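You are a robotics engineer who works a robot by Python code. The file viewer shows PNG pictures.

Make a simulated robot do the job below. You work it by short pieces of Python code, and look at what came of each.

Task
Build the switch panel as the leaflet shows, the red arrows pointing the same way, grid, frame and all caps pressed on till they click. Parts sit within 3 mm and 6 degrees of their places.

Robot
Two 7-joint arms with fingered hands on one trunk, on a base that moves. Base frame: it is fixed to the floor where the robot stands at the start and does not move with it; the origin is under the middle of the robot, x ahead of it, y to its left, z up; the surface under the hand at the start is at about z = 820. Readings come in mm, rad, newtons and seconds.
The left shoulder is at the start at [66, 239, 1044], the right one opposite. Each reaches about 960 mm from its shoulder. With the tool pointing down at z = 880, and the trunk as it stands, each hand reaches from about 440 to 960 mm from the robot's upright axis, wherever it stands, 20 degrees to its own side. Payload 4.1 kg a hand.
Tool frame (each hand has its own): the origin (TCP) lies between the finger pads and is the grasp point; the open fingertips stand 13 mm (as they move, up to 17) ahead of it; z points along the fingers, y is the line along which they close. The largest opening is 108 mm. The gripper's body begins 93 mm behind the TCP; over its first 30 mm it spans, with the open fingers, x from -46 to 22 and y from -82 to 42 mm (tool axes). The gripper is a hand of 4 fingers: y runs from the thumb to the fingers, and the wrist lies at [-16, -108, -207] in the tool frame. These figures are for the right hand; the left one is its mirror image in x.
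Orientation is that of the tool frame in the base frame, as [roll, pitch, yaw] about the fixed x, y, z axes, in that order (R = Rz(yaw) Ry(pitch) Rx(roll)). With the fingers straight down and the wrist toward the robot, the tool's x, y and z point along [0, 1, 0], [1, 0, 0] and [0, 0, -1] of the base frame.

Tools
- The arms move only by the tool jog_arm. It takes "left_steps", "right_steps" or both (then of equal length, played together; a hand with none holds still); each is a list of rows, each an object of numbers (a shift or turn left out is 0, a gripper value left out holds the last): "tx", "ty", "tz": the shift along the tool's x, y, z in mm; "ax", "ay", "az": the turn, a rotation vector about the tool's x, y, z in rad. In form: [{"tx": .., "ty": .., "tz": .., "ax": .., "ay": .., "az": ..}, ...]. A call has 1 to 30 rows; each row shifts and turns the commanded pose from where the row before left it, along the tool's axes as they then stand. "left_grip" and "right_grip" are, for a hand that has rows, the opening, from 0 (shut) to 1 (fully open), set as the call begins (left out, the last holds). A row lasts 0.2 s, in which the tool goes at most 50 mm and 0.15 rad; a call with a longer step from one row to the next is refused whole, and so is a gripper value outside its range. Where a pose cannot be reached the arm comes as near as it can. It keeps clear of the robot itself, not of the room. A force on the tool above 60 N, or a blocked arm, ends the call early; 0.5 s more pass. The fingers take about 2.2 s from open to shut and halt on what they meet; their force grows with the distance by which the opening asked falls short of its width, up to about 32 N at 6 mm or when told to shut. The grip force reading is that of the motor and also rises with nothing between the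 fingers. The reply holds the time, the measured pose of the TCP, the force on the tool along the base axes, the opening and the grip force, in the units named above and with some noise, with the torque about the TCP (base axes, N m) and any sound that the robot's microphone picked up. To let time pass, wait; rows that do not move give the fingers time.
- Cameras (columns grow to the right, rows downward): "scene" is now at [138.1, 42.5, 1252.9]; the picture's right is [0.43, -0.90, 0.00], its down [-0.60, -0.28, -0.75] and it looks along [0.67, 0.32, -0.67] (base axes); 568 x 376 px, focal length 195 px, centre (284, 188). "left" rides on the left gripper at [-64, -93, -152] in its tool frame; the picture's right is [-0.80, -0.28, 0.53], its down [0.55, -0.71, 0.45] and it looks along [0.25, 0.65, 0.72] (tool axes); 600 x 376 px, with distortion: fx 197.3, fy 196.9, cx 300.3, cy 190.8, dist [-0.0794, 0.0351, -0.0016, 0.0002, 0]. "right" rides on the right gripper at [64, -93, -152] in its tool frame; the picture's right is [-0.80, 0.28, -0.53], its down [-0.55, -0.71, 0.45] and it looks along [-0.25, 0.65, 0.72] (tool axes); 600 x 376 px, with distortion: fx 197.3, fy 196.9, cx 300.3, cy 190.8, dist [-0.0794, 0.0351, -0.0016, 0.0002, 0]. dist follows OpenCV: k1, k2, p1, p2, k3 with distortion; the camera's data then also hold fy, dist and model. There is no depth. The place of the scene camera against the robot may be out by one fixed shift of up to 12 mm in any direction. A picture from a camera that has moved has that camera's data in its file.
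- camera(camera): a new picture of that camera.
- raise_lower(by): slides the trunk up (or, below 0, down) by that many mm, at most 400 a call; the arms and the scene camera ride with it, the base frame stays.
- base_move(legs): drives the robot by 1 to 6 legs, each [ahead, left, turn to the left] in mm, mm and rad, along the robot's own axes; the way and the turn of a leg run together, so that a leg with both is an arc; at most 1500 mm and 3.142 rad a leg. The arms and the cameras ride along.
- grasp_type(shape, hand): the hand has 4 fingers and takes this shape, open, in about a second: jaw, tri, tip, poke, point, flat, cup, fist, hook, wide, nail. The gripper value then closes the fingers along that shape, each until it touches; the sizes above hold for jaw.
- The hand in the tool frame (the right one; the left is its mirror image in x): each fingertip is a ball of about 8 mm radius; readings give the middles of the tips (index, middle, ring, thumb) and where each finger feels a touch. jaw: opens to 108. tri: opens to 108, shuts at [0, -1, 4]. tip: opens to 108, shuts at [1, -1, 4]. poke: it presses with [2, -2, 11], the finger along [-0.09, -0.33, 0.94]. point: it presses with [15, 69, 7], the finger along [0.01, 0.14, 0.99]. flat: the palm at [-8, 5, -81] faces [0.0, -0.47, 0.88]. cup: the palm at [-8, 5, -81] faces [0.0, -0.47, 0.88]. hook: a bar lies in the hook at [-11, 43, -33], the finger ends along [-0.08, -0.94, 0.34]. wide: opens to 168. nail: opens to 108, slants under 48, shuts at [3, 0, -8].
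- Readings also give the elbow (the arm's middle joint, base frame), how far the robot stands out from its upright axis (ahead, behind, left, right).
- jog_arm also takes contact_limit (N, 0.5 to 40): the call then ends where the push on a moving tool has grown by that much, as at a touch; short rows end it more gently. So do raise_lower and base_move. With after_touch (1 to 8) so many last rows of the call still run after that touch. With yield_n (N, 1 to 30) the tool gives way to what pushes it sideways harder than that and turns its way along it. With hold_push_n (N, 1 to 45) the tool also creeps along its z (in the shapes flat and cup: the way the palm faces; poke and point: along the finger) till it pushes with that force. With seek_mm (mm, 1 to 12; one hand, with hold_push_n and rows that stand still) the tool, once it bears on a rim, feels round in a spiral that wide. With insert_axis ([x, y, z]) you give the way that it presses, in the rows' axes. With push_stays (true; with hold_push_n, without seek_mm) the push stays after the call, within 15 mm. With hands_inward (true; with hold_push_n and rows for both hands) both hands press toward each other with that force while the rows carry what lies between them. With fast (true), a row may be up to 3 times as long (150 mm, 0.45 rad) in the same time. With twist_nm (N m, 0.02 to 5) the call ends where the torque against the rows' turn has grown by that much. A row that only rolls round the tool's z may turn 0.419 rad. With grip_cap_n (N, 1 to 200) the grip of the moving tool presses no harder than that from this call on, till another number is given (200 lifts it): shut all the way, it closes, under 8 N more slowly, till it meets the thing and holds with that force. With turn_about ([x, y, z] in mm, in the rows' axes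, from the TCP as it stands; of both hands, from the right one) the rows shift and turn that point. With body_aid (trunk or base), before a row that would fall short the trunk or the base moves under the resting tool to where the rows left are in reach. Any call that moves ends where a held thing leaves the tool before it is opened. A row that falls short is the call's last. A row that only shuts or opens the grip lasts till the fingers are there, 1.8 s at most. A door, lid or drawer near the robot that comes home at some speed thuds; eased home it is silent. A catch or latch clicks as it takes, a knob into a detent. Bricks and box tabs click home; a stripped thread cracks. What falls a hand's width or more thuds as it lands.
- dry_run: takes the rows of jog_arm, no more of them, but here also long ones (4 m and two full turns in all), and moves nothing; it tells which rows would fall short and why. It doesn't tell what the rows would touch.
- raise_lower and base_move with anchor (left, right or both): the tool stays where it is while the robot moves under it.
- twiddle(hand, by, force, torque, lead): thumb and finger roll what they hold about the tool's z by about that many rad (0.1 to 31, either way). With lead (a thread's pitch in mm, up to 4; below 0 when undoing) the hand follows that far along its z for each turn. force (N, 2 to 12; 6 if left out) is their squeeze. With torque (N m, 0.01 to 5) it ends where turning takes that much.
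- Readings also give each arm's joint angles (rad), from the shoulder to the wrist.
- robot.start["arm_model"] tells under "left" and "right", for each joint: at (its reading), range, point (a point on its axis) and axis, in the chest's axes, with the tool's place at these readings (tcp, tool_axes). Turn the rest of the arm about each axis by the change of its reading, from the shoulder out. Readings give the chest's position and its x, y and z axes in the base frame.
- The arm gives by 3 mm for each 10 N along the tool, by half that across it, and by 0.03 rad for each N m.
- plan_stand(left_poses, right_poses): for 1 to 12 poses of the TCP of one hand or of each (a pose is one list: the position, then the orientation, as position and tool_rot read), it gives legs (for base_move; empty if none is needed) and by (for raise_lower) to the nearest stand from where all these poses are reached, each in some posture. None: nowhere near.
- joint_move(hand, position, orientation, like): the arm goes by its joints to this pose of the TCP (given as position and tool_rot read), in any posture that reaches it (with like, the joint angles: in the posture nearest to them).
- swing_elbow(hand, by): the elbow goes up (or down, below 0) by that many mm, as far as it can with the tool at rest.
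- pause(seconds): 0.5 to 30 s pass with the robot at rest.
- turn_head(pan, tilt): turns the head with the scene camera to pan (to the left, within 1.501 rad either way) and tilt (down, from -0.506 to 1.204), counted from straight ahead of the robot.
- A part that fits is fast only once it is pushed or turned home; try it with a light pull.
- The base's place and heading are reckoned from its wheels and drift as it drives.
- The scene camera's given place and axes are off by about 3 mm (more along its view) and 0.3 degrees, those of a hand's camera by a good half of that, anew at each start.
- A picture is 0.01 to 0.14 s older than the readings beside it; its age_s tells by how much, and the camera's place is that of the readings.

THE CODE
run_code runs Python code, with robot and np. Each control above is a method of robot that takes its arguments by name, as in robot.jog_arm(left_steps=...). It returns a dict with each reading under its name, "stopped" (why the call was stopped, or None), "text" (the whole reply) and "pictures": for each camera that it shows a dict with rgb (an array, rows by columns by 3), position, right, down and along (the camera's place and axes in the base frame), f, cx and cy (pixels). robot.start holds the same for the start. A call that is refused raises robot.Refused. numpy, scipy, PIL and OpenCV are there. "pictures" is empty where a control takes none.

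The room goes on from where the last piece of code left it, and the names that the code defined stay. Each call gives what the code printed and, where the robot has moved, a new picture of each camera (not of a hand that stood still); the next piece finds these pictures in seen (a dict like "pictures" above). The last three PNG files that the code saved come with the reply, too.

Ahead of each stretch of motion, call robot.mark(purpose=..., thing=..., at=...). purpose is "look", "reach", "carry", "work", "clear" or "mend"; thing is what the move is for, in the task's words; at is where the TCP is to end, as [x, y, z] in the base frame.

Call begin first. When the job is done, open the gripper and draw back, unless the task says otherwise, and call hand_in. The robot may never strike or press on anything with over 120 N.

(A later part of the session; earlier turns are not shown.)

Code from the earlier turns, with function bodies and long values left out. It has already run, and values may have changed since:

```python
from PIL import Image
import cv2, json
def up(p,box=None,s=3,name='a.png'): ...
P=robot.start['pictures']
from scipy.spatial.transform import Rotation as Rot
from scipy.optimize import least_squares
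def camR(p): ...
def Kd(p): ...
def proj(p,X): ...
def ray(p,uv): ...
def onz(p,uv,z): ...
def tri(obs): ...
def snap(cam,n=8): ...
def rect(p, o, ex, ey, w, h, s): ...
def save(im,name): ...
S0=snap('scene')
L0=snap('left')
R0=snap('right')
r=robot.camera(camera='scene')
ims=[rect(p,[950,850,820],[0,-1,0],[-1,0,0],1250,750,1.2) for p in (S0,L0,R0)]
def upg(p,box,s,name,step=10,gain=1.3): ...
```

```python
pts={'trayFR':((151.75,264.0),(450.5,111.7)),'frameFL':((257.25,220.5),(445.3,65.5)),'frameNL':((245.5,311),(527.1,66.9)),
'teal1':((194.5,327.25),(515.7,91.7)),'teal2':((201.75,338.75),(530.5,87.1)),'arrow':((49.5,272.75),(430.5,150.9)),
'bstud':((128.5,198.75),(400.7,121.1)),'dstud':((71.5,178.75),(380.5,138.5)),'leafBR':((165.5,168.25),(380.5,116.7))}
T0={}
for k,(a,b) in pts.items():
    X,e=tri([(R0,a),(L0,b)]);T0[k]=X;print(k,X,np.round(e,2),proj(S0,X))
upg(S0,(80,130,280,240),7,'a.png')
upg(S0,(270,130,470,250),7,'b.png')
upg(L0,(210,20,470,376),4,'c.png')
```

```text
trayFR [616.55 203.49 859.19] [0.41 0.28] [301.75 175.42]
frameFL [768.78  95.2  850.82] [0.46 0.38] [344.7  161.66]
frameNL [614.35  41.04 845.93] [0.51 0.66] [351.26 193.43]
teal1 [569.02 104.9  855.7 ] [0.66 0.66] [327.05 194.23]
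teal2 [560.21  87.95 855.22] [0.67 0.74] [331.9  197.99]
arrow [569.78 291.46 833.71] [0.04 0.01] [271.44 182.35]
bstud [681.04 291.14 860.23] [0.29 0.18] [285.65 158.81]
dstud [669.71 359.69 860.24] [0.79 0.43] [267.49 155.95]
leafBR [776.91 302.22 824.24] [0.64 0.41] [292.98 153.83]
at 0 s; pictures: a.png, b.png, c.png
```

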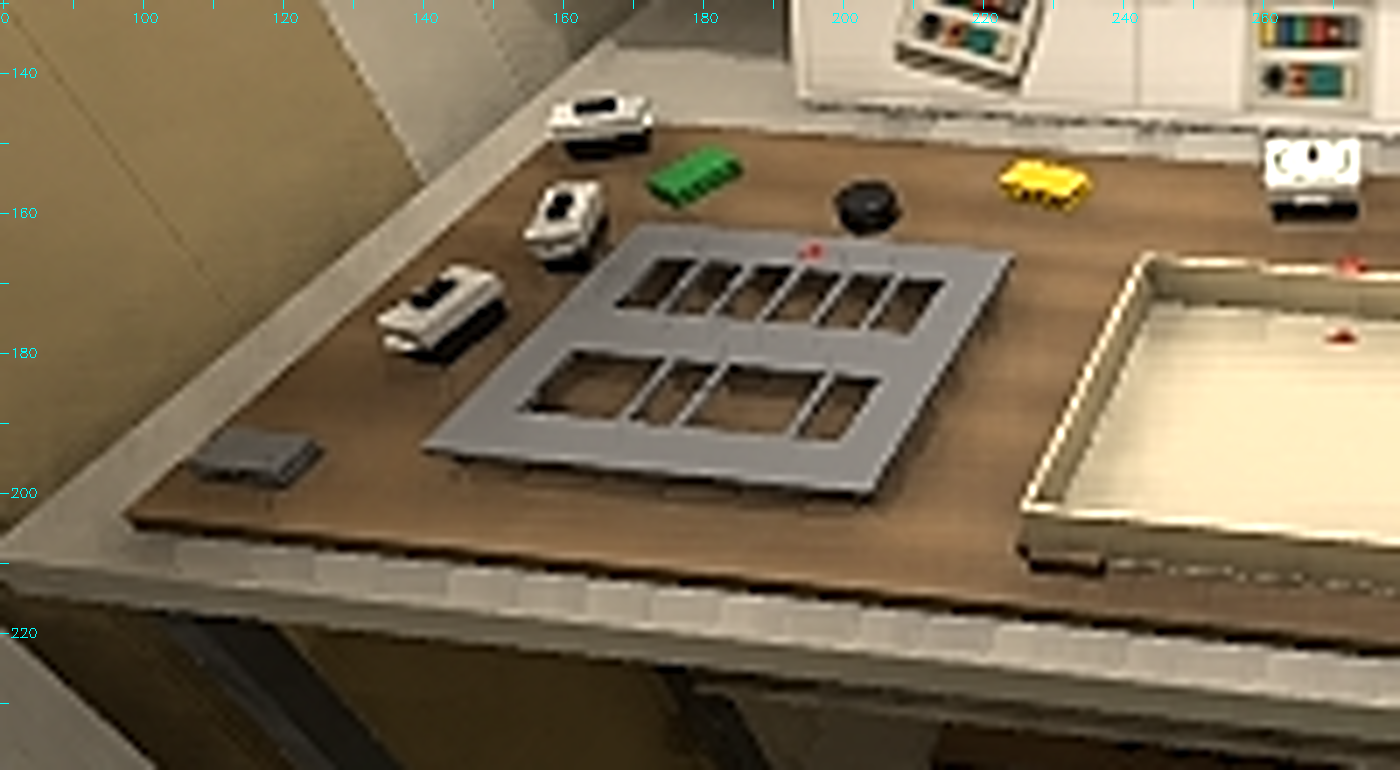

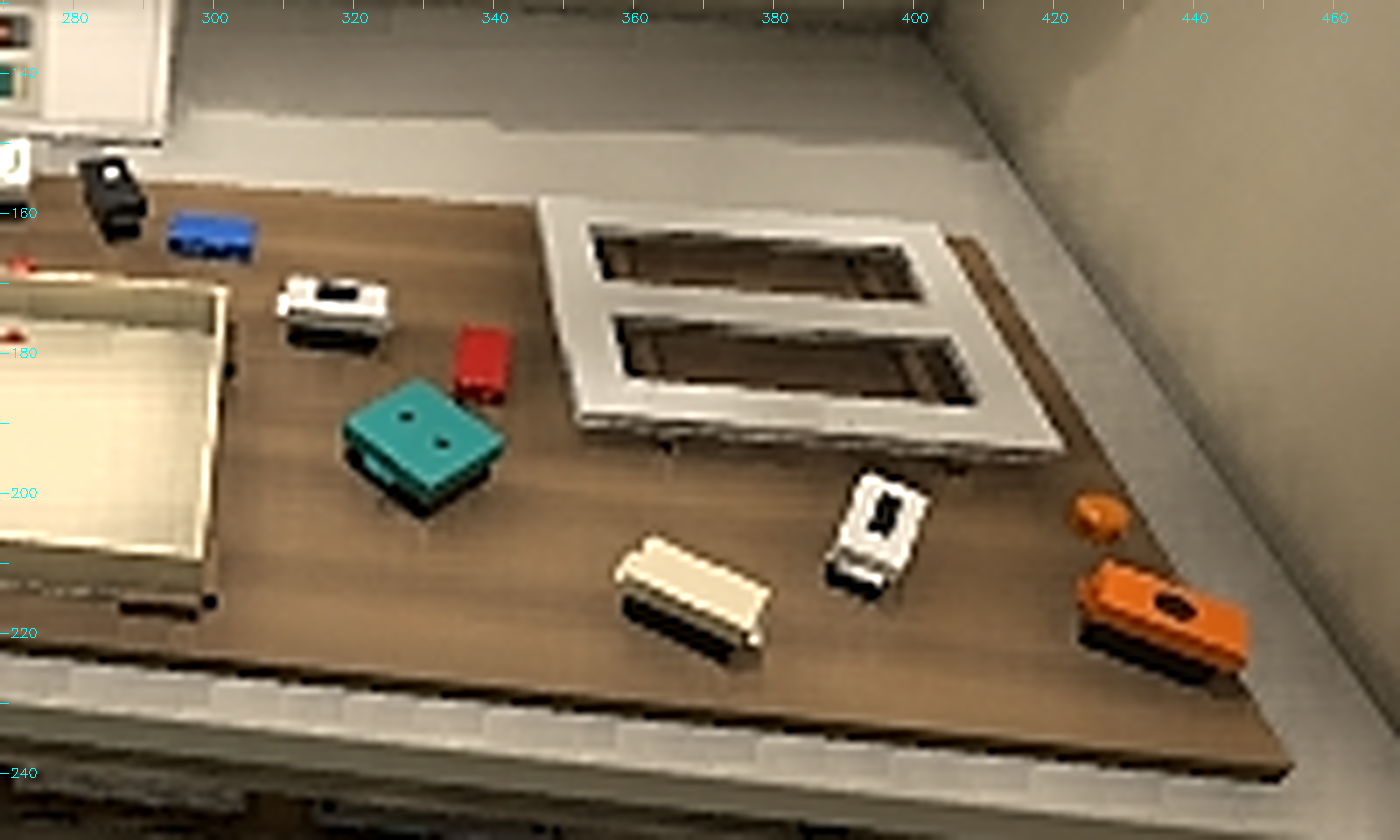

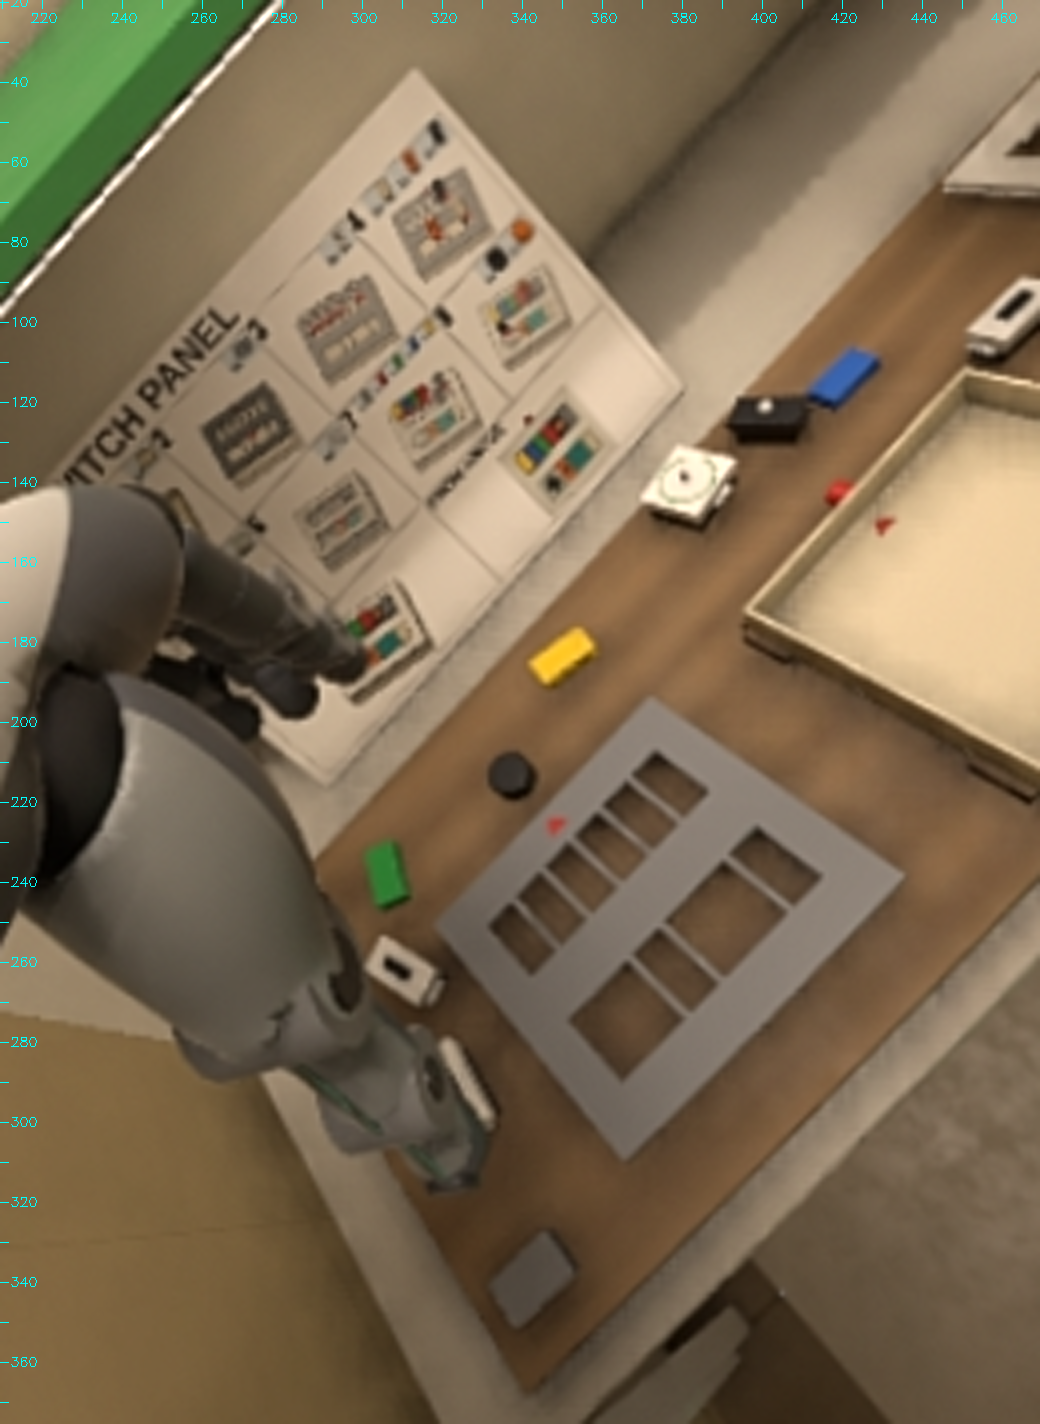

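```python
sobs={'trayFR':(302.2,170.2),'teal1':(327.6,188.9),'teal2':(332.6,192.8),'arrow':(271.2,177.6),'bstud':(285.5,154.2),'frameFL':(346.4,157.6),'frameNL':(352.1,188.6),'leafBR':(292.8,149.9)}
def adj(p,d):
    q=dict(p); q['position']=p['position']+d[:3]
    Rr=Rot.from_rotvec(d[3:6]).as_matrix()
    for k in ['right','down','along']: q[k]=Rr@p[k]
    return q
def c4(x,y): return (210+x/4-.5,20+y/4-.5)
def a7(x,y): return (80+x/7-.5,130+y/7-.5)
pairs={'gridFR':(c4(651,695),a7(1016,255)),'gridFL':(c4(434,925),a7(637,224)),'gridNL':(c4(625,1163),a7(421,447)),'gridNR':(c4(906,875),a7(874,490)),
'garrow':(c4(556,825),a7(812,251)),'boardNL':(c4(528,1392),a7(122,513)),'trayFL':(c4(745,610),a7(1143,254)),'trayNL':((471.2,212.3),a7(1022,508)),'trayNR':((553.5,130.8),(270+205/7-.5,130+558/7-.5)),'leafBL':(c4(326,785),a7(793,100)),'leafTR':(c4(415,67),(80+872/4-.5,50+72/4-.5))}
def res(d):
    q=adj(S0,d); r=[]
    for k,uv in sobs.items(): r+=list(proj(q,T0[k])-uv)
    for k,(a,b) in pairs.items():
        X,e=tri([(L0,a),(q,b)]); r+=list(proj(q,X)-b)
    return np.r_[np.array(r)/.5,d[:3]/8,d[3:]/.005]
sol=least_squares(res,np.zeros(6),x_scale=[1,1,1,.001,.001,.001]); dS=sol.x; print(dS[:3],dS[3:]*1000,np.abs(sol.fun).max())
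S0c=adj(S0,dS)
for k,(a,b) in pairs.items():
    X,e=tri([(L0,a),(S0c,b)]);T0[k]=X;print(k,X,np.round(e,2))
upg(S0,(0,0,568,376),2.6,'a.png',step=20,gain=1.6)
upg(L0,(0,0,600,376),2.5,'b.png',step=20,gain=1.6)
upg(R0,(0,0,600,376),2.5,'c.png',step=20,gain=1.6)
```

```text
[ -4.15  -0.94 -16.42] [ 0.43 -0.05 -1.68] 2.055570858228407
gridFR [550.   462.52 842.99] [0.39 0.26]
gridFL [489.3  651.73 844.37] [0.63 0.44]
gridNL [331.4  602.06 842.26] [0.19 0.16]
gridNR [391.61 412.64 842.05] [0.6  0.44]
garrow [506.94 553.13 845.21] [0.18 0.1 ]
boardNL [260.61 699.53 826.49] [0.23 0.14]
trayFL [556.21 389.96 860.34] [0.12 0.11]
trayNL [398.26 338.96 858.42] [0.18 0.15]
trayNR [457.97 151.33 858.2 ] [0.26 0.2 ]
leafBL [640.69 701.08 827.81] [0.84 0.6 ]
leafTR [ 913.15  351.1  1087.68] [0.47 0.33]
at 0 s; pictures: a.png, b.png, c.png
```

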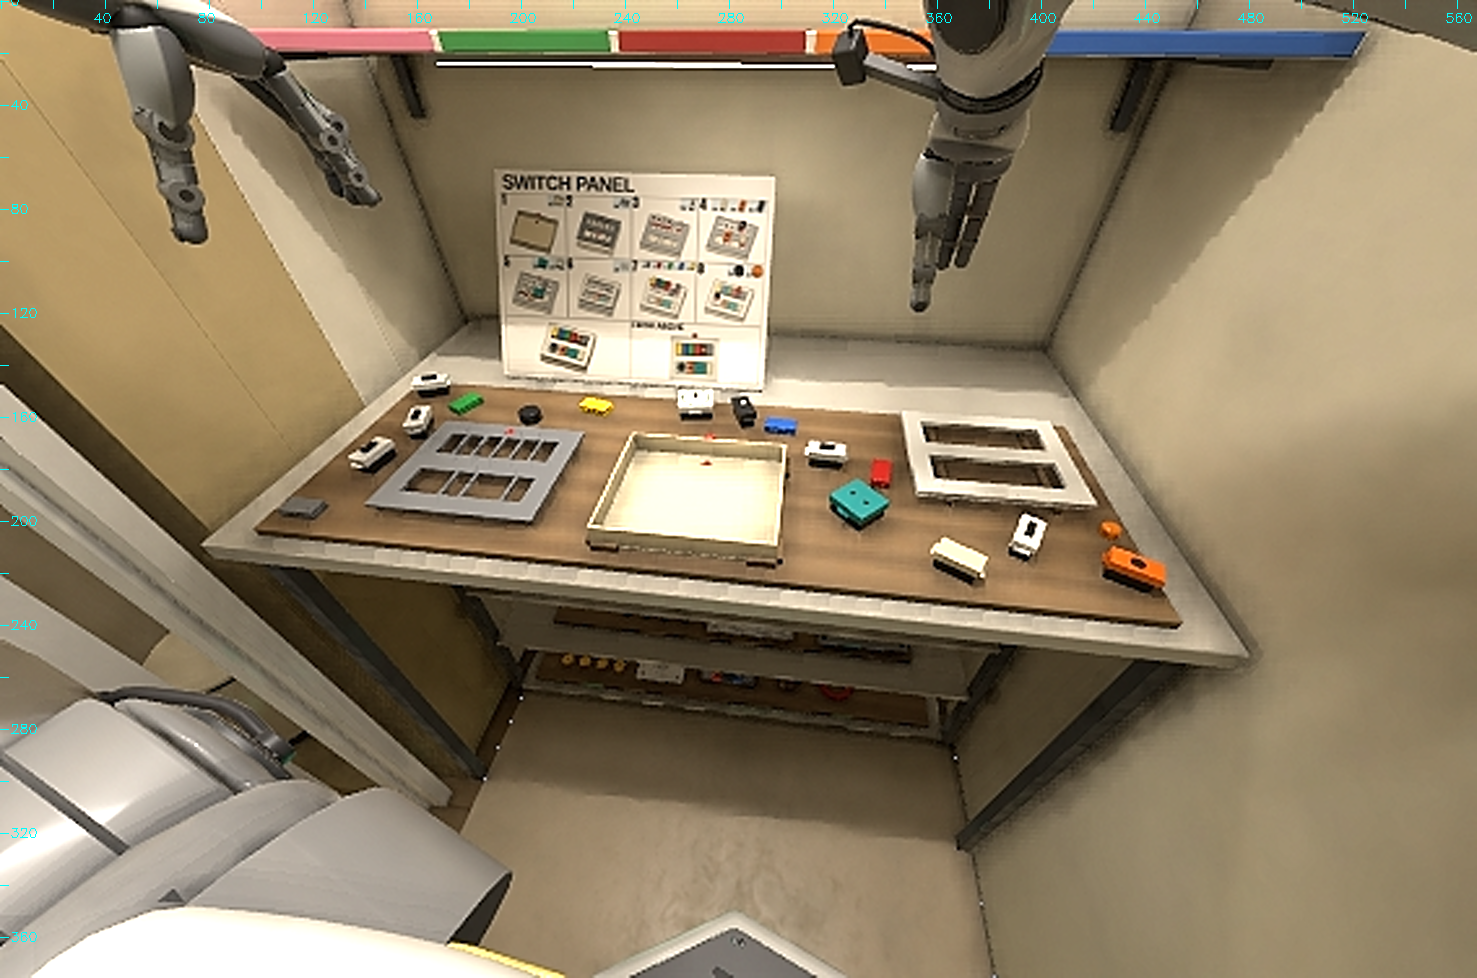

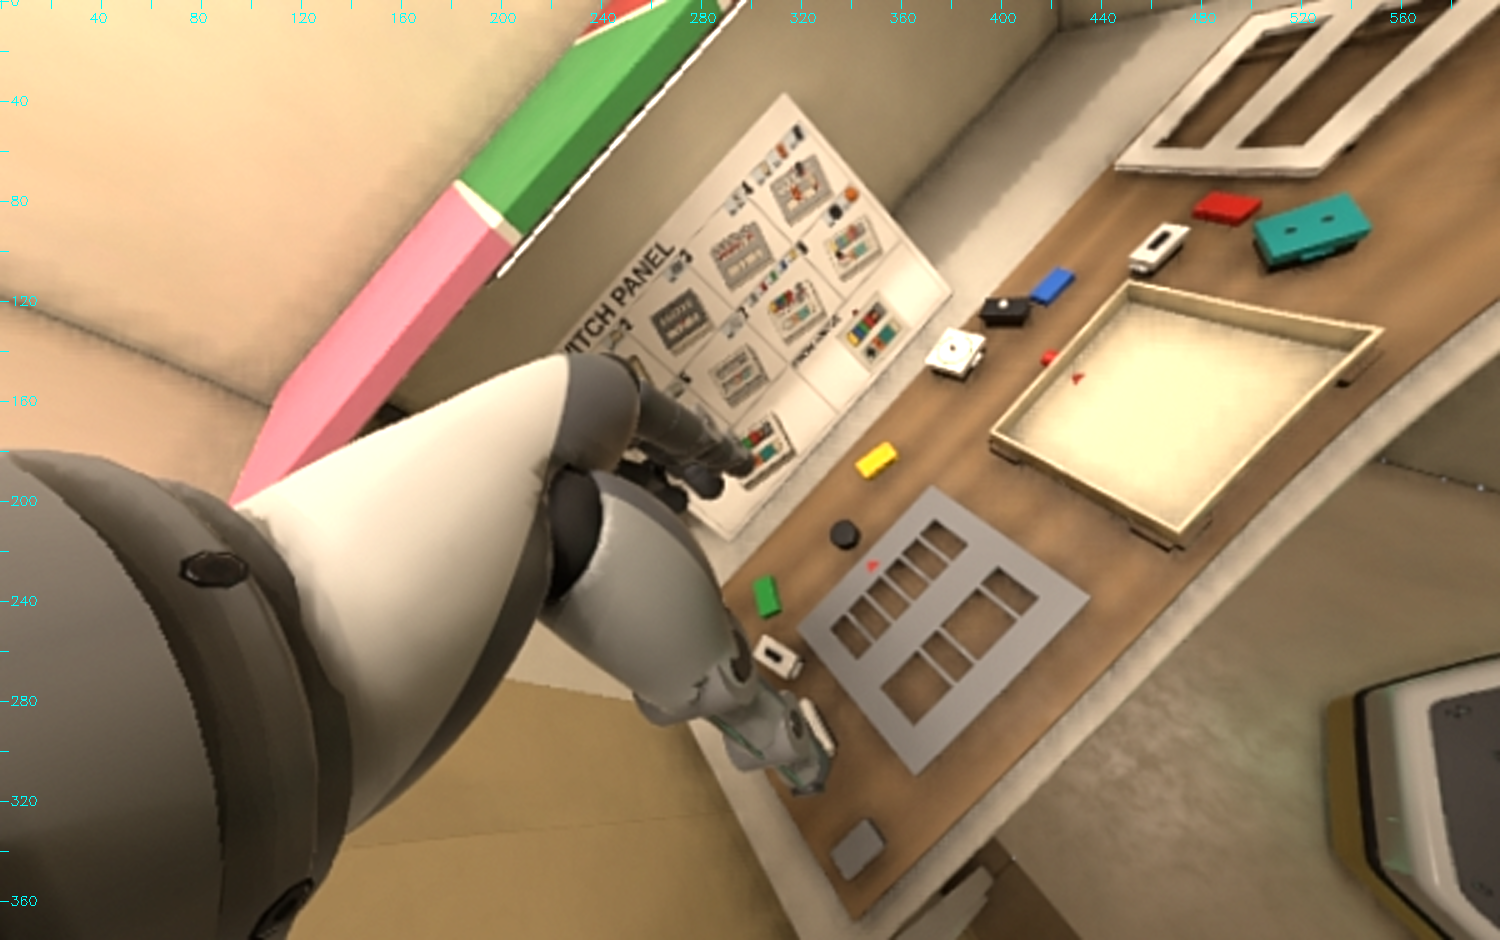

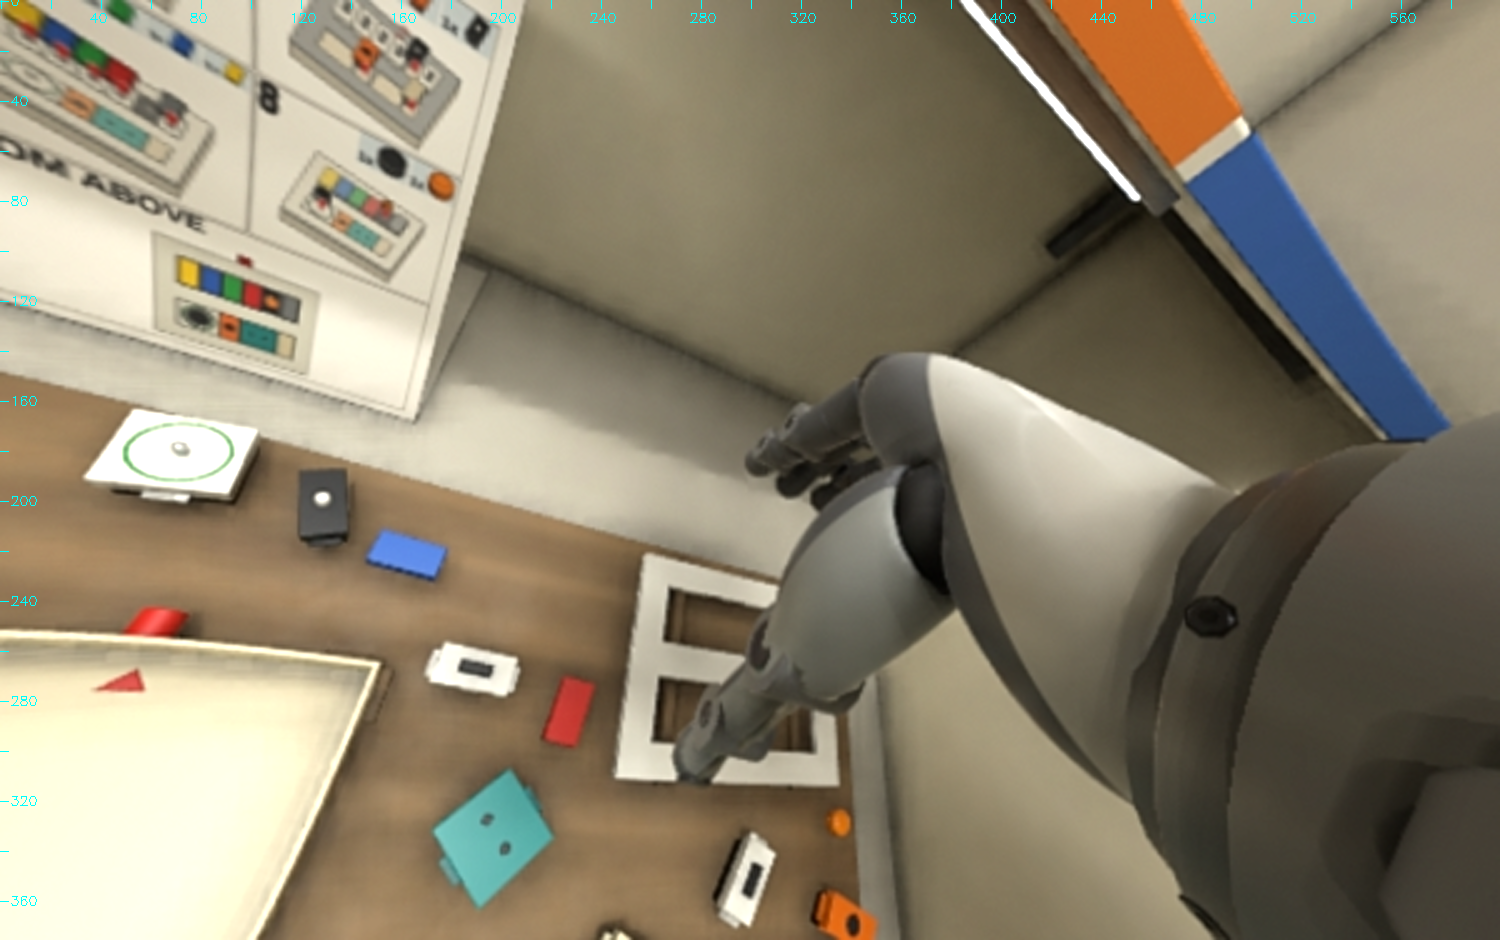

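```python
TH=0.311; O=np.array([507.2,271.0,0]); U=np.array([np.sin(TH),-np.cos(TH),0]); V=np.array([np.cos(TH),np.sin(TH),0]); Z=np.array([0,0,1.])
def toB(X): X=np.asarray(X,float)-O; return np.stack([X@U,X@V,X[...,2]],-1)
def frB(u,v,z): return O+u*U+v*V+z*Z
s=lambda x,y:(x/2.6-.5,y/2.6-.5); h=lambda x,y:(x/2.5-.5,y/2.5-.5)
for n,uv,z in [('tabNL',s(203,545),820),('tabNR',s(1252,657),820),('tabFL',s(470,317),820),('tabFR',s(1047,349),820),('boardNR',s(1182,621),828),('boardNL',s(256,527),828),
  ('floorR',s(995,975),0),('floorR2',s(957,760),0),('legR',s(962,848),0),('legL',s(482,778),0),('post',s(449,805),0),('post2',s(420,812),0),('floorL',s(462,830),0),('floorL',s(520,700),0),('basefront',s(737,912),200)]:
    print(n,toB(onz(S0c,uv,z)[0]))
print('shelf',toB(tri([(S0c,s(436,52)),(L0,h(520,238))])[0]),toB(tri([(S0c,s(436,32)),(L0,h(495,207))])[0]))
print('robot',toB([0,0,0]),'Lelbow',toB([62.9,621.3,1079.9]),'Lhand',toB([382.4,543.8,1139.1]),'Rhand',toB([667.6,94.7,1064.8]),'Relbow',toB([440.7,-234.3,1228.4]))
for k in T0: print(k,toB(T0[k]))
def top(p,z,box=(-520,520,-150,300),s=1.4):
    return rect(p,frB(box[0],box[3],z),U,-V,box[1]-box[0],box[3]-box[2],s)
def topg(p,z,box,s,step=20,gain=1.3):
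    im=np.clip(top(p,z,box,s)*gain,0,255).astype(np.uint8).copy()
    for u in range(int(np.ceil(box[0]/step))*step,int(box[1]),step):
        X=int((u-box[0])*s); cv2.line(im,(X,0),(X,8),(0,255,255),1)
        if u%(2*step)==0: cv2.putText(im,str(u),(X-14,22),0,.45,(0,255,255),1)
    for v in range(int(np.ceil(box[2]/step))*step,int(box[3]),step):
        Y=int((box[3]-v)*s); cv2.line(im,(0,Y),(8,Y),(0,255,255),1)
        if v%(2*step)==0: cv2.putText(im,str(v),(10,Y+4),0,.45,(0,255,255),1)
    return im
save(topg(S0c,852,(-520,520,-150,250),1.5),'a.png')
save(topg(L0,843,(-520,0,-150,250),2.5),'b.png')
save(topg(R0,854,(-50,520,-100,250),2.5),'c.png')
```

```text
tabNL [-526.89 -128.25  820.  ]
tabNR [ 531.05 -128.42  820.  ]
tabFL [-551.1   479.22  820.  ]
tabFR [541.2  480.64 820.  ]
boardNR [ 480.68 -102.24  828.  ]
boardNL [-480.57 -102.5   828.  ]
floorR [ 539.57 -271.25    0.  ]
floorR2 [540.65  89.16   0.  ]
legR [518.75 -84.16   0.  ]
legL [-519.39  -84.8     0.  ]
post [-563.12 -144.28    0.  ]
post2 [-617.27 -164.57    0.  ]
floorL [-510.77 -184.2     0.  ]
floorL [-515.04   96.02    0.  ]
basefront [  80.74 -272.79  200.  ]
shelf [-265.19  174.95 1226.61] [-262.2   180.52 1242.42]
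robot [ 102.79 -565.8     0.  ] Lelbow [-469.46 -315.79 1079.9 ] Lhand [-297.9   -35.33 1139.1 ] Rhand [ 216.93   98.76 1064.8 ] Relbow [ 460.71 -217.94 1228.4 ]
trayFR [ 97.73  83.45 859.19]
frameFL [247.41 195.24 850.82]
frameNL [251.72  31.64 845.93]
teal1 [177.05   8.03 855.7 ]
teal2 [190.49  -5.55 855.22]
arrow [ -0.33  65.84 833.71]
bstud [ 34.02 171.66 860.23]
dstud [-34.71 181.85 860.24]
leafBR [ 52.81 266.33 824.24]
gridFR [-169.23   99.35  842.99]
gridFL [-367.95   99.46  844.37]
gridNL [-368.98  -66.05  842.26]
gridNR [-170.22  -66.7   842.05]
garrow [-268.68   86.09  845.21]
boardNL [-483.43 -103.62  826.49]
trayFL [-98.26  83.06 860.34]
trayNL [-98.04 -82.92 858.42]
trayNR [ 98.86 -83.49 858.2 ]
leafBL [-368.6   258.7   827.81]
leafTR [  47.96  410.98 1087.68]
at 0 s; pictures: a.png, b.png, c.png
```

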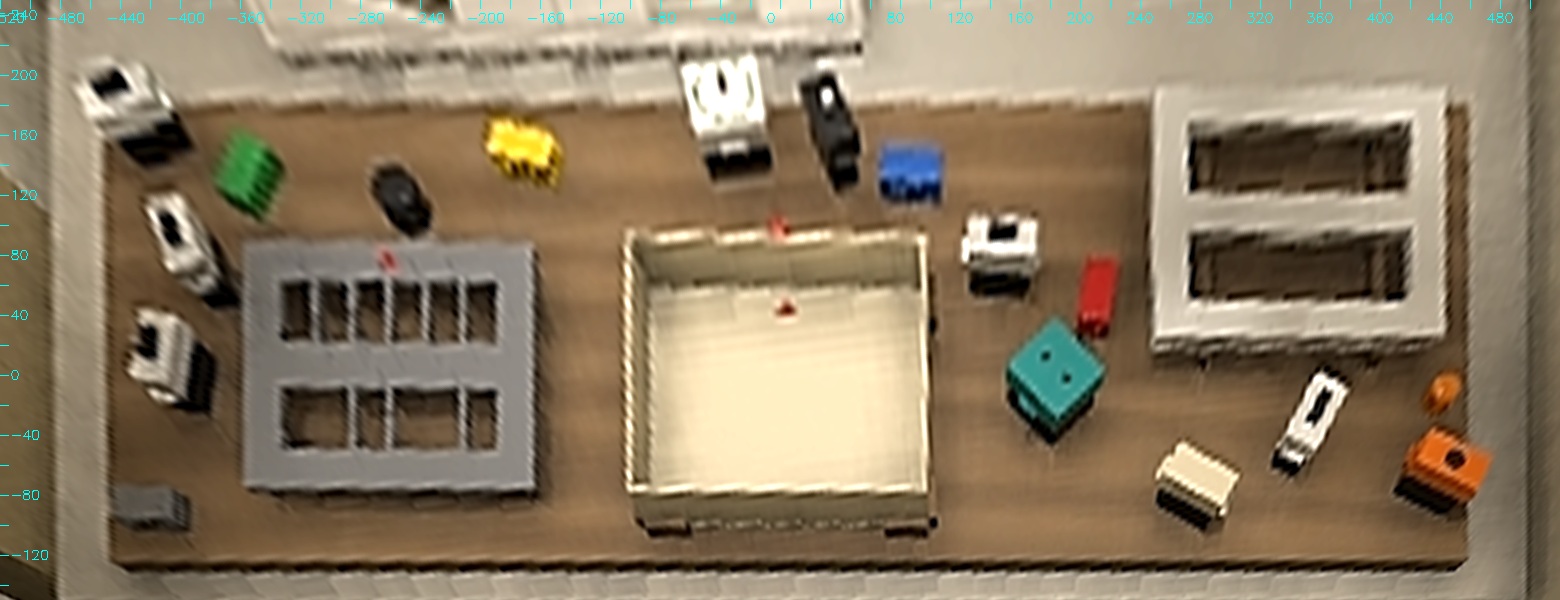

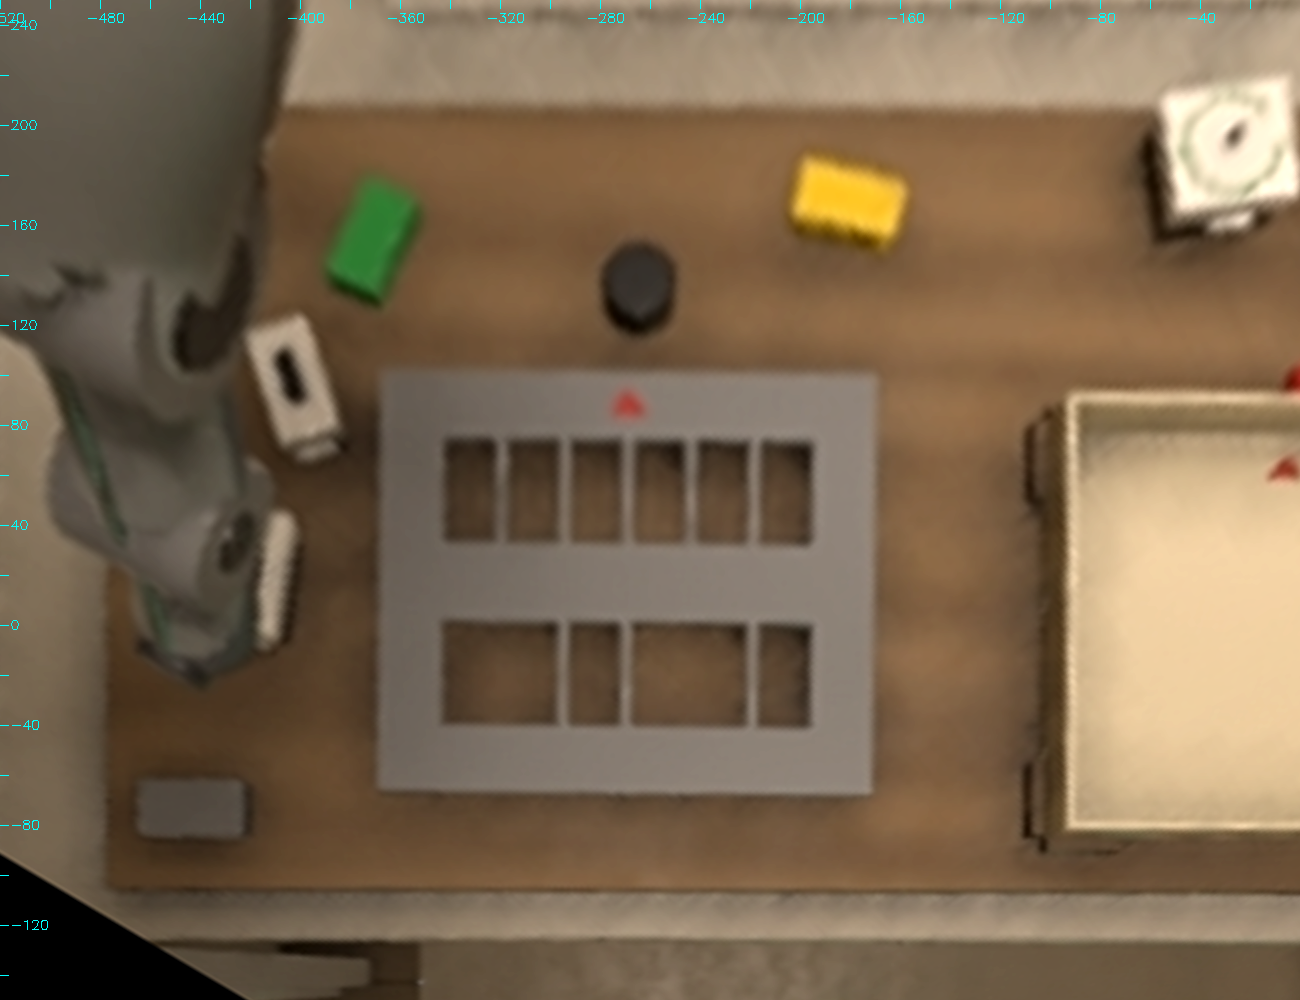

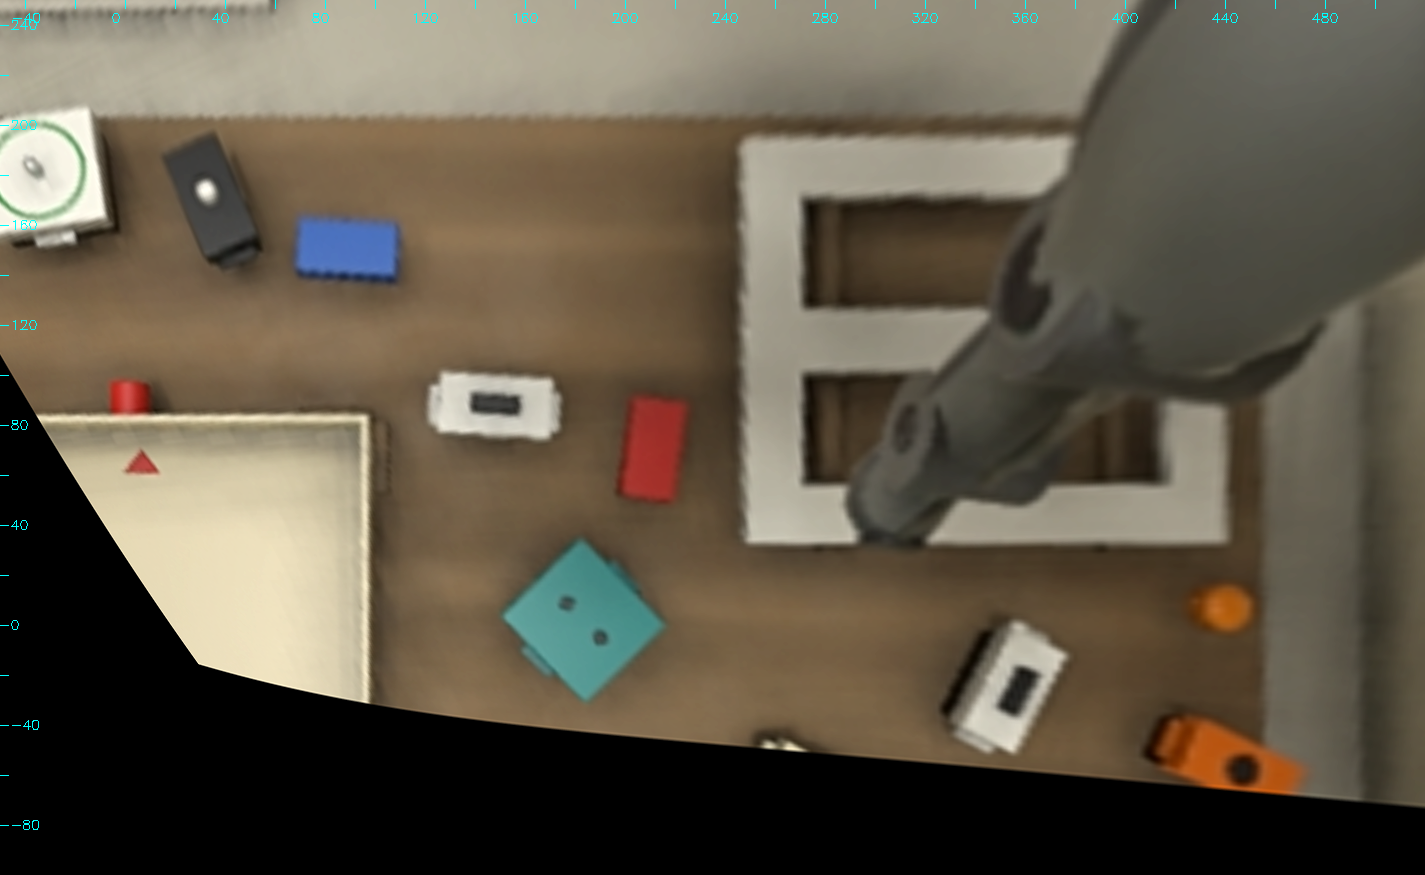

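```python
AM=robot.start['arm_model']
def fk(hand,q):
    m=AM[hand]; R=np.eye(3); t=np.zeros(3); P=[];A=[]
    for i in range(7):
        p=np.array(m['point'][i]);a=np.array(m['axis'][i]);a=a/np.linalg.norm(a)
        P.append(R@p+t);A.append(R@a)
        Ri=Rot.from_rotvec(a*(q[i]-m['at'][i])).as_matrix()
        t=R@(p-Ri@p)+t; R=R@Ri
    return R@np.array(m['tcp'])+t, R@np.array(m['tool_axes']).T, np.array(P),np.array(A)
def Rof(rpy): return Rot.from_euler('xyz',rpy).as_matrix()
def rpy(R): return Rot.from_matrix(R).as_euler('xyz')
def Rdown(yawB,th=None):
    # tool pointing down; tool y along bench V turned by yawB (rad, to the left)
    a=(TH if th is None else th)+yawB
    y=np.array([np.cos(a),np.sin(a),0]);z=np.array([0,0,-1.]);return np.stack([np.cross(y,z),y,z],1)
for hnd in ['left','right']:
    p,R,P,A=fk(hnd,AM[hnd]['at']); print(hnd,np.linalg.norm(P[3]-P[1]),np.linalg.norm(P[5]-P[3]),R.T@(P[5]-p),R.T@A[6])
def rowto(p0,R0_,p1,R1):
    t=R0_.T@(np.asarray(p1)-p0); a=Rot.from_matrix(R0_.T@R1).as_rotvec()
    return dict(tx=float(t[0]),ty=float(t[1]),tz=float(t[2]),ax=float(a[0]),ay=float(a[1]),az=float(a[2]))
st=robot.start
r=robot.dry_run(left_steps=[rowto(np.array(st['left_position']),Rof(st['left_tool_rot']),frB(-269,16,850),Rdown(0))])
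print(r)
r=robot.dry_run(right_steps=[rowto(np.array(st['right_position']),Rof(st['right_tool_rot']),frB(440,-55,850),Rdown(1.2))])
print(r)
print([m for m in dir(robot) if not m.startswith('_')])
```

```text
left 384.1562442548605 343.9082144991596 [  16.27 -108.16 -206.94] [ 0.  -0.6 -0.8]
right 384.13552296032196 332.02892946247925 [ -16.2  -108.27 -206.97] [-0.   0.6  0.8]
{'stopped': None, 'text': 'every row is in reach\nleft fingertips at the last pose, as now bent (base frame): [[500.0, 541.0, 847.0], [495.0, 560.0, 847.0], [490.0, 577.0, 851.0], [379.0, 519.0, 849.0]]', 'every row is in reach': '', 'left fingertips at the last pose, as now bent (base frame)': [[500.0, 541.0, 847.0], [495.0, 560.0, 847.0], [490.0, 577.0, 851.0], [379.0, 519.0, 849.0]], 'pictures': {}}
{'stopped': None, 'text': 'right hand would fall short: row 1 (row 1: joint 7 at its end (1 is at the shoulder); short by 145.0 mm and 0.628 rad; another posture of the arm reaches the last pose; with body_aid the robot looks for a place from which the rows are in reach)\nright fingertips at the last pose, as now bent (base frame): [[583.0, -105.0, 846.0], [602.0, -105.0, 846.0], [620.0, -106.0, 850.0], [592.0, -227.0, 848.0]]', 'right hand would fall short': 'row 1 (row 1: joint 7 at its end (1 is at the shoulder); short by 145.0 mm and 0.628 rad; another posture of the arm reaches the last pose; with body_aid the robot looks for a place from which the rows are in reach)', 'right fingertips at the last pose, as now bent (base frame)': [[583.0, -105.0, 846.0], [602.0, -105.0, 846.0], [620.0, -106.0, 850.0], [592.0, -227.0, 848.0]], 'pictures': {}}
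['Refused', 'start']
at 0 s; pictures: scene
```

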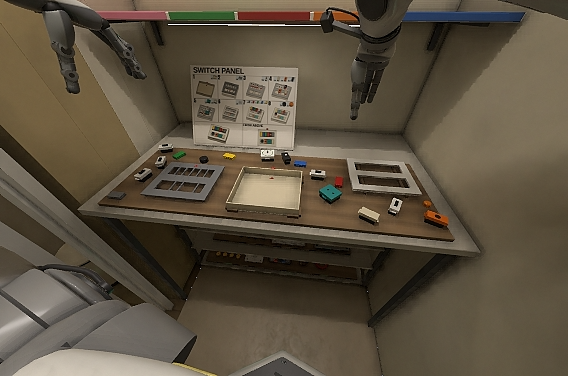

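```python
LIM=np.array(AM['left']['range'])
def ik(hand,p,R,q0,elb=None,w=0.02):
    def f(q):
        pp,RR,P,A=fk(hand,q)
        r=list(pp-p)+list(200*Rot.from_matrix(RR@R.T).as_rotvec())
        if elb is not None: r+=list(w*(P[3]-elb))
        else: r+=list(0.5*(q-q0))
        return np.array(r)
    s=least_squares(f,np.clip(q0,LIM[:,0]+1e-3,LIM[:,1]-1e-3),bounds=(LIM[:,0],LIM[:,1]),max_nfev=60)
    pp,RR,P,A=fk(hand,s.x)
    return s.x,np.linalg.norm(s.fun[:6]),P
def chest(ub,vb,hd,zc):
    # chest frame for base at bench (ub,vb), heading hd relative to V
    a=TH+hd; Rc=Rot.from_euler('z',a).as_matrix(); return frB(ub,vb,zc),Rc
picks={'left':[('grid',-269,16,0),('W1',-420,15,0),('W2',-405,95,20),('W3',-440,175,65),('green',-374,155,-23),('yellow',-183,172,78),('yellow',-183,172,-102),('grey',-450,-72,90),('dial',-33,180,10),('black',35,170,22),('up1',-63,37,0),('lo1',-50,-37,0),('up6',63,37,0)],
'right':[('blue',92,155,88),('W4',150,88,88),('red',215,72,-7),('teal',184,1,-43),('beige',272,-67,52),('W5',355,-25,-30),('orange',445,-58,-115),('orangeW',445,-58,-25),('oknob',455,8,-20),('frame',350,113,0),('black',35,170,22),('up2',-38,37,0),('lo2',-12,-37,0),('lo2w',-12,-37,90),('lo2w',-12,-37,-90),('lo4',63,-37,0)]}
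def study(ub,vb,hd,zc,hands=('left','right'),dz=0):
    c,Rc=chest(ub,vb,hd,zc)
    for hand in hands:
        sg=1 if hand=='left' else -1
        for n,u,v,yw in picks[hand]:
            p=Rc.T@(frB(u,v,850+dz)-c);R=Rc.T@Rdown(np.radians(yw))
            out=[]
            for elb in [np.array([250,sg*330,-330.]),np.array([300,sg*440,0.]),np.array([400,sg*300,150.])]:
                best=None
                for q0 in [np.array([0.8,0.5,sg*0.5,1.3,sg*1.5,-sg*1.2,sg*1.0]),np.array(AM[hand]['at'])]:
                    q,e,P=ik(hand,p,R,q0,elb)
                    cost=e+0.02*np.linalg.norm(P[3]-elb)
                    if best is None or cost<best[0]: best=(cost,q,e,P)
                _,q,e,P=best
                eb=toB(c+Rc@P[3])
                out.append(f"e{e:4.0f} elb{np.round(eb).astype(int)} q{np.round(q,1)}")
            print(hand[0],n,yw,' | '.join(out[:2]))
import time;t=time.time()
study(0,-560,0,1243);print(time.time()-t)
```

```text
l grid 0 e   0 elb[-337 -382  889] q[ 0.2  0.3 -0.2  2.   0.1 -1.5  0.4] | e   0 elb[-522 -220 1264] q[ 1.3  1.2 -2.1  2.1  0.2 -0.8  2. ]
l W1 0 e   0 elb[-305 -358  890] q[ 0.3  0.2  0.3  1.9  0.2 -1.6 -0.2] | e   0 elb[-547 -263 1326] q[ 1.5  1.3 -2.5  1.8 -0.2 -0.4  2.3]
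l W2 20 e   0 elb[-329 -314  914] q[ 0.4  0.3  0.1  1.7  0.  -1.5  0.4] | e   0 elb[-529 -230 1275] q[ 1.3  1.2 -2.1  1.8  0.5 -0.7  2. ]
l W3 65 e   0 elb[-328 -214  987] q[ 0.7  0.3 -0.1  1.1 -0.2 -1.5  1.2] | e   0 elb[-463 -168 1214] q[ 1.2  0.9 -1.8  1.4  1.  -1.2  2.1]
l green -23 e   0 elb[-344 -253  958] q[ 0.6  0.3  0.2  1.4  0.5 -1.4 -0.4] | e   0 elb[-514 -212 1248] q[ 1.3  1.1 -1.9  1.5  1.1 -0.2  0.7]
l yellow 78 e   0 elb[-227 -169 1021] q[ 0.9  0.1 -0.6  1.   0.  -1.9  1.9] | e   0 elb[-300 -105 1172] q[ 1.3  0.5 -1.6  1.2  1.1 -1.6  2.5]
l yellow -102 e   0 elb[-283 -132 1087] q[ 1.   0.3 -0.2  0.7  1.2 -1.7 -1.5] | e   0 elb[-329 -113 1165] q[ 1.2  0.5 -1.2  0.7  2.1 -1.3 -1.5]
l grey 90 e   0 elb[-553 -356 1071] q[ 0.4  1.1 -0.8  2.1  0.6 -2.   2.4] | e   0 elb[-547 -254 1276] q[ 1.3  1.3 -2.   2.2  1.  -1.5  2.9]
l dial 10 e   0 elb[-226 -197  988] q[ 0.8  0.1 -0.7  1.3  0.1 -1.4  1. ] | e   0 elb[-301 -106 1169] q[ 1.3  0.5 -1.7  1.4  0.7 -1.1  1.7]
l black 22 e   0 elb[-168 -183 1014] q[ 0.9  0.  -0.8  1.1  0.  -1.5  1.3] | e   0 elb[-221 -102 1159] q[ 1.3  0.3 -1.6  1.3  0.8 -1.3  1.9]
l up1 0 e   0 elb[-306 -285  925] q[ 0.5  0.3 -0.8  1.9  0.  -1.6  0.9] | e   0 elb[-391 -132 1179] q[ 1.2  0.7 -1.8  2.   0.5 -1.2  1.9]
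l lo1 0 e   0 elb[-326 -309  916] q[ 0.4  0.3 -0.9  2.1 -0.  -1.7  1.1] | e   0 elb[-387 -132 1170] q[ 1.2  0.7 -1.8  2.2  0.4 -1.4  2. ]
l up6 0 e   0 elb[-226 -239  949] q[ 0.7  0.1 -1.   1.7  0.  -1.6  1.1] | e   0 elb[-279 -106 1153] q[ 1.3  0.4 -1.7  1.8  0.6 -1.4  1.9]
r blue 88 e   0 elb[ 265 -159 1035] q[ 0.9  0.2  0.1  0.7 -2.3  1.5  1.7] | e   0 elb[ 341 -111 1182] q[ 1.3  0.6 -1.8  0.8 -0.4  0.9  1.5]
r W4 88 e   0 elb[ 356 -212  998] q[ 0.7  0.4 -0.2  1.1 -2.   1.6  1.8] | e   0 elb[ 432 -146 1203] q[ 1.3  0.8 -1.8  1.2 -0.6  0.7  1.6]
r red -7 e   1 elb[ 396 -300  945] q[ 0.4  0.5 -0.2  1.8 -2.9  1.5 -2.6] | e   0 elb[ 476 -174 1219] q[ 1.2  1.  -1.5  1.7 -2.4  1.  -1.7]
r teal -43 e   0 elb[ 422 -235 1014] q[ 0.7  0.6 -0.7  1.9 -2.9  1.9 -1.6] | e   0 elb[ 424 -144 1189] q[ 1.2  0.8 -1.5  1.8 -2.4  1.6 -1. ]
r beige 52 e   0 elb[ 503 -210 1348] q[ 1.7  1.2 -2.3  1.9 -2.2 -0.  -2.4] | e   0 elb[ 503 -209 1348] q[ 1.7  1.2 -2.3  1.9 -2.3 -0.  -2.4]
r W5 -30 e   0 elb[ 480 -402  955] q[ 0.2  0.7 -0.1  2.1 -2.9  1.6 -2.3] | e   0 elb[ 534 -231 1287] q[ 1.4  1.2 -1.8  2.  -2.5  1.1 -1.2]
r orange -115 e   0 elb[ 545 -281 1125] q[ 0.7  1.1 -0.8  1.6 -2.2  2.  -0.6] | e   0 elb[ 522 -215 1261] q[ 1.3  1.2 -1.8  1.6 -1.8  1.5 -0.4]
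r orangeW -25 e   0 elb[ 390 -454  891] q[ 0.   0.4  0.5  2.  -2.9  1.6 -3. ] | e   0 elb[ 533 -248 1358] q[ 1.7  1.3 -2.4  2.  -2.7  0.8 -1. ]
r oknob -20 e   0 elb[ 427 -405  918] q[ 0.1  0.5  0.4  1.8 -2.8  1.5 -3. ] | e   0 elb[ 540 -250 1336] q[ 1.6  1.3 -2.2  1.8 -2.5  0.6 -1.3]
r frame 0 e   0 elb[ 456 -308  979] q[ 0.4  0.6 -0.1  1.5 -2.6  1.3 -3. ] | e   0 elb[ 520 -212 1257] q[ 1.3  1.2 -1.7  1.5 -2.1  0.5 -2.1]
r black 22 e   0 elb[ 294 -186 1006] q[ 0.8  0.3 -0.4  1.2 -2.6  1.2 -3. ] | e   0 elb[ 340 -112 1173] q[ 1.3  0.6 -1.4  1.2 -2.1  0.7 -2.5]
r up2 0 e   0 elb[ 292 -182 1010] q[ 0.8  0.3 -0.8  1.7 -2.9  1.6 -2.1] | e   0 elb[ 296 -108 1153] q[ 1.2  0.4 -1.4  1.6 -2.5  1.3 -1.6]
r lo2 0 e   0 elb[ 331 -201  999] q[ 0.8  0.4 -0.9  1.9 -2.9  1.7 -2. ] | e   0 elb[ 325 -115 1149] q[ 1.2  0.5 -1.4  1.9 -2.5  1.5 -1.5]
r lo2w 90 e   0 elb[ 291 -262  935] q[ 0.5  0.2 -0.4  1.5 -2.2  1.6  2.2] | e   0 elb[ 386 -127 1181] q[ 1.2  0.7 -1.6  1.5 -1.2  0.6  2.4]
r lo2w -90 e   0 elb[ 198 -110 1137] q[ 1.3  0.2 -1.4  1.2 -2.   2.  -0.3] | e   0 elb[ 197 -109 1142] q[ 1.3  0.2 -1.4  1.2 -2.   2.  -0.3]
r lo4 0 e   0 elb[ 388 -252  976] q[ 0.6  0.5 -0.7  2.  -2.9  1.7 -2.1] | e   0 elb[ 394 -133 1171] q[ 1.2  0.7 -1.5  2.  -2.5  1.4 -1.5]
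30.818253755569458
at 0 s; pictures: none, as the robot has not moved
```

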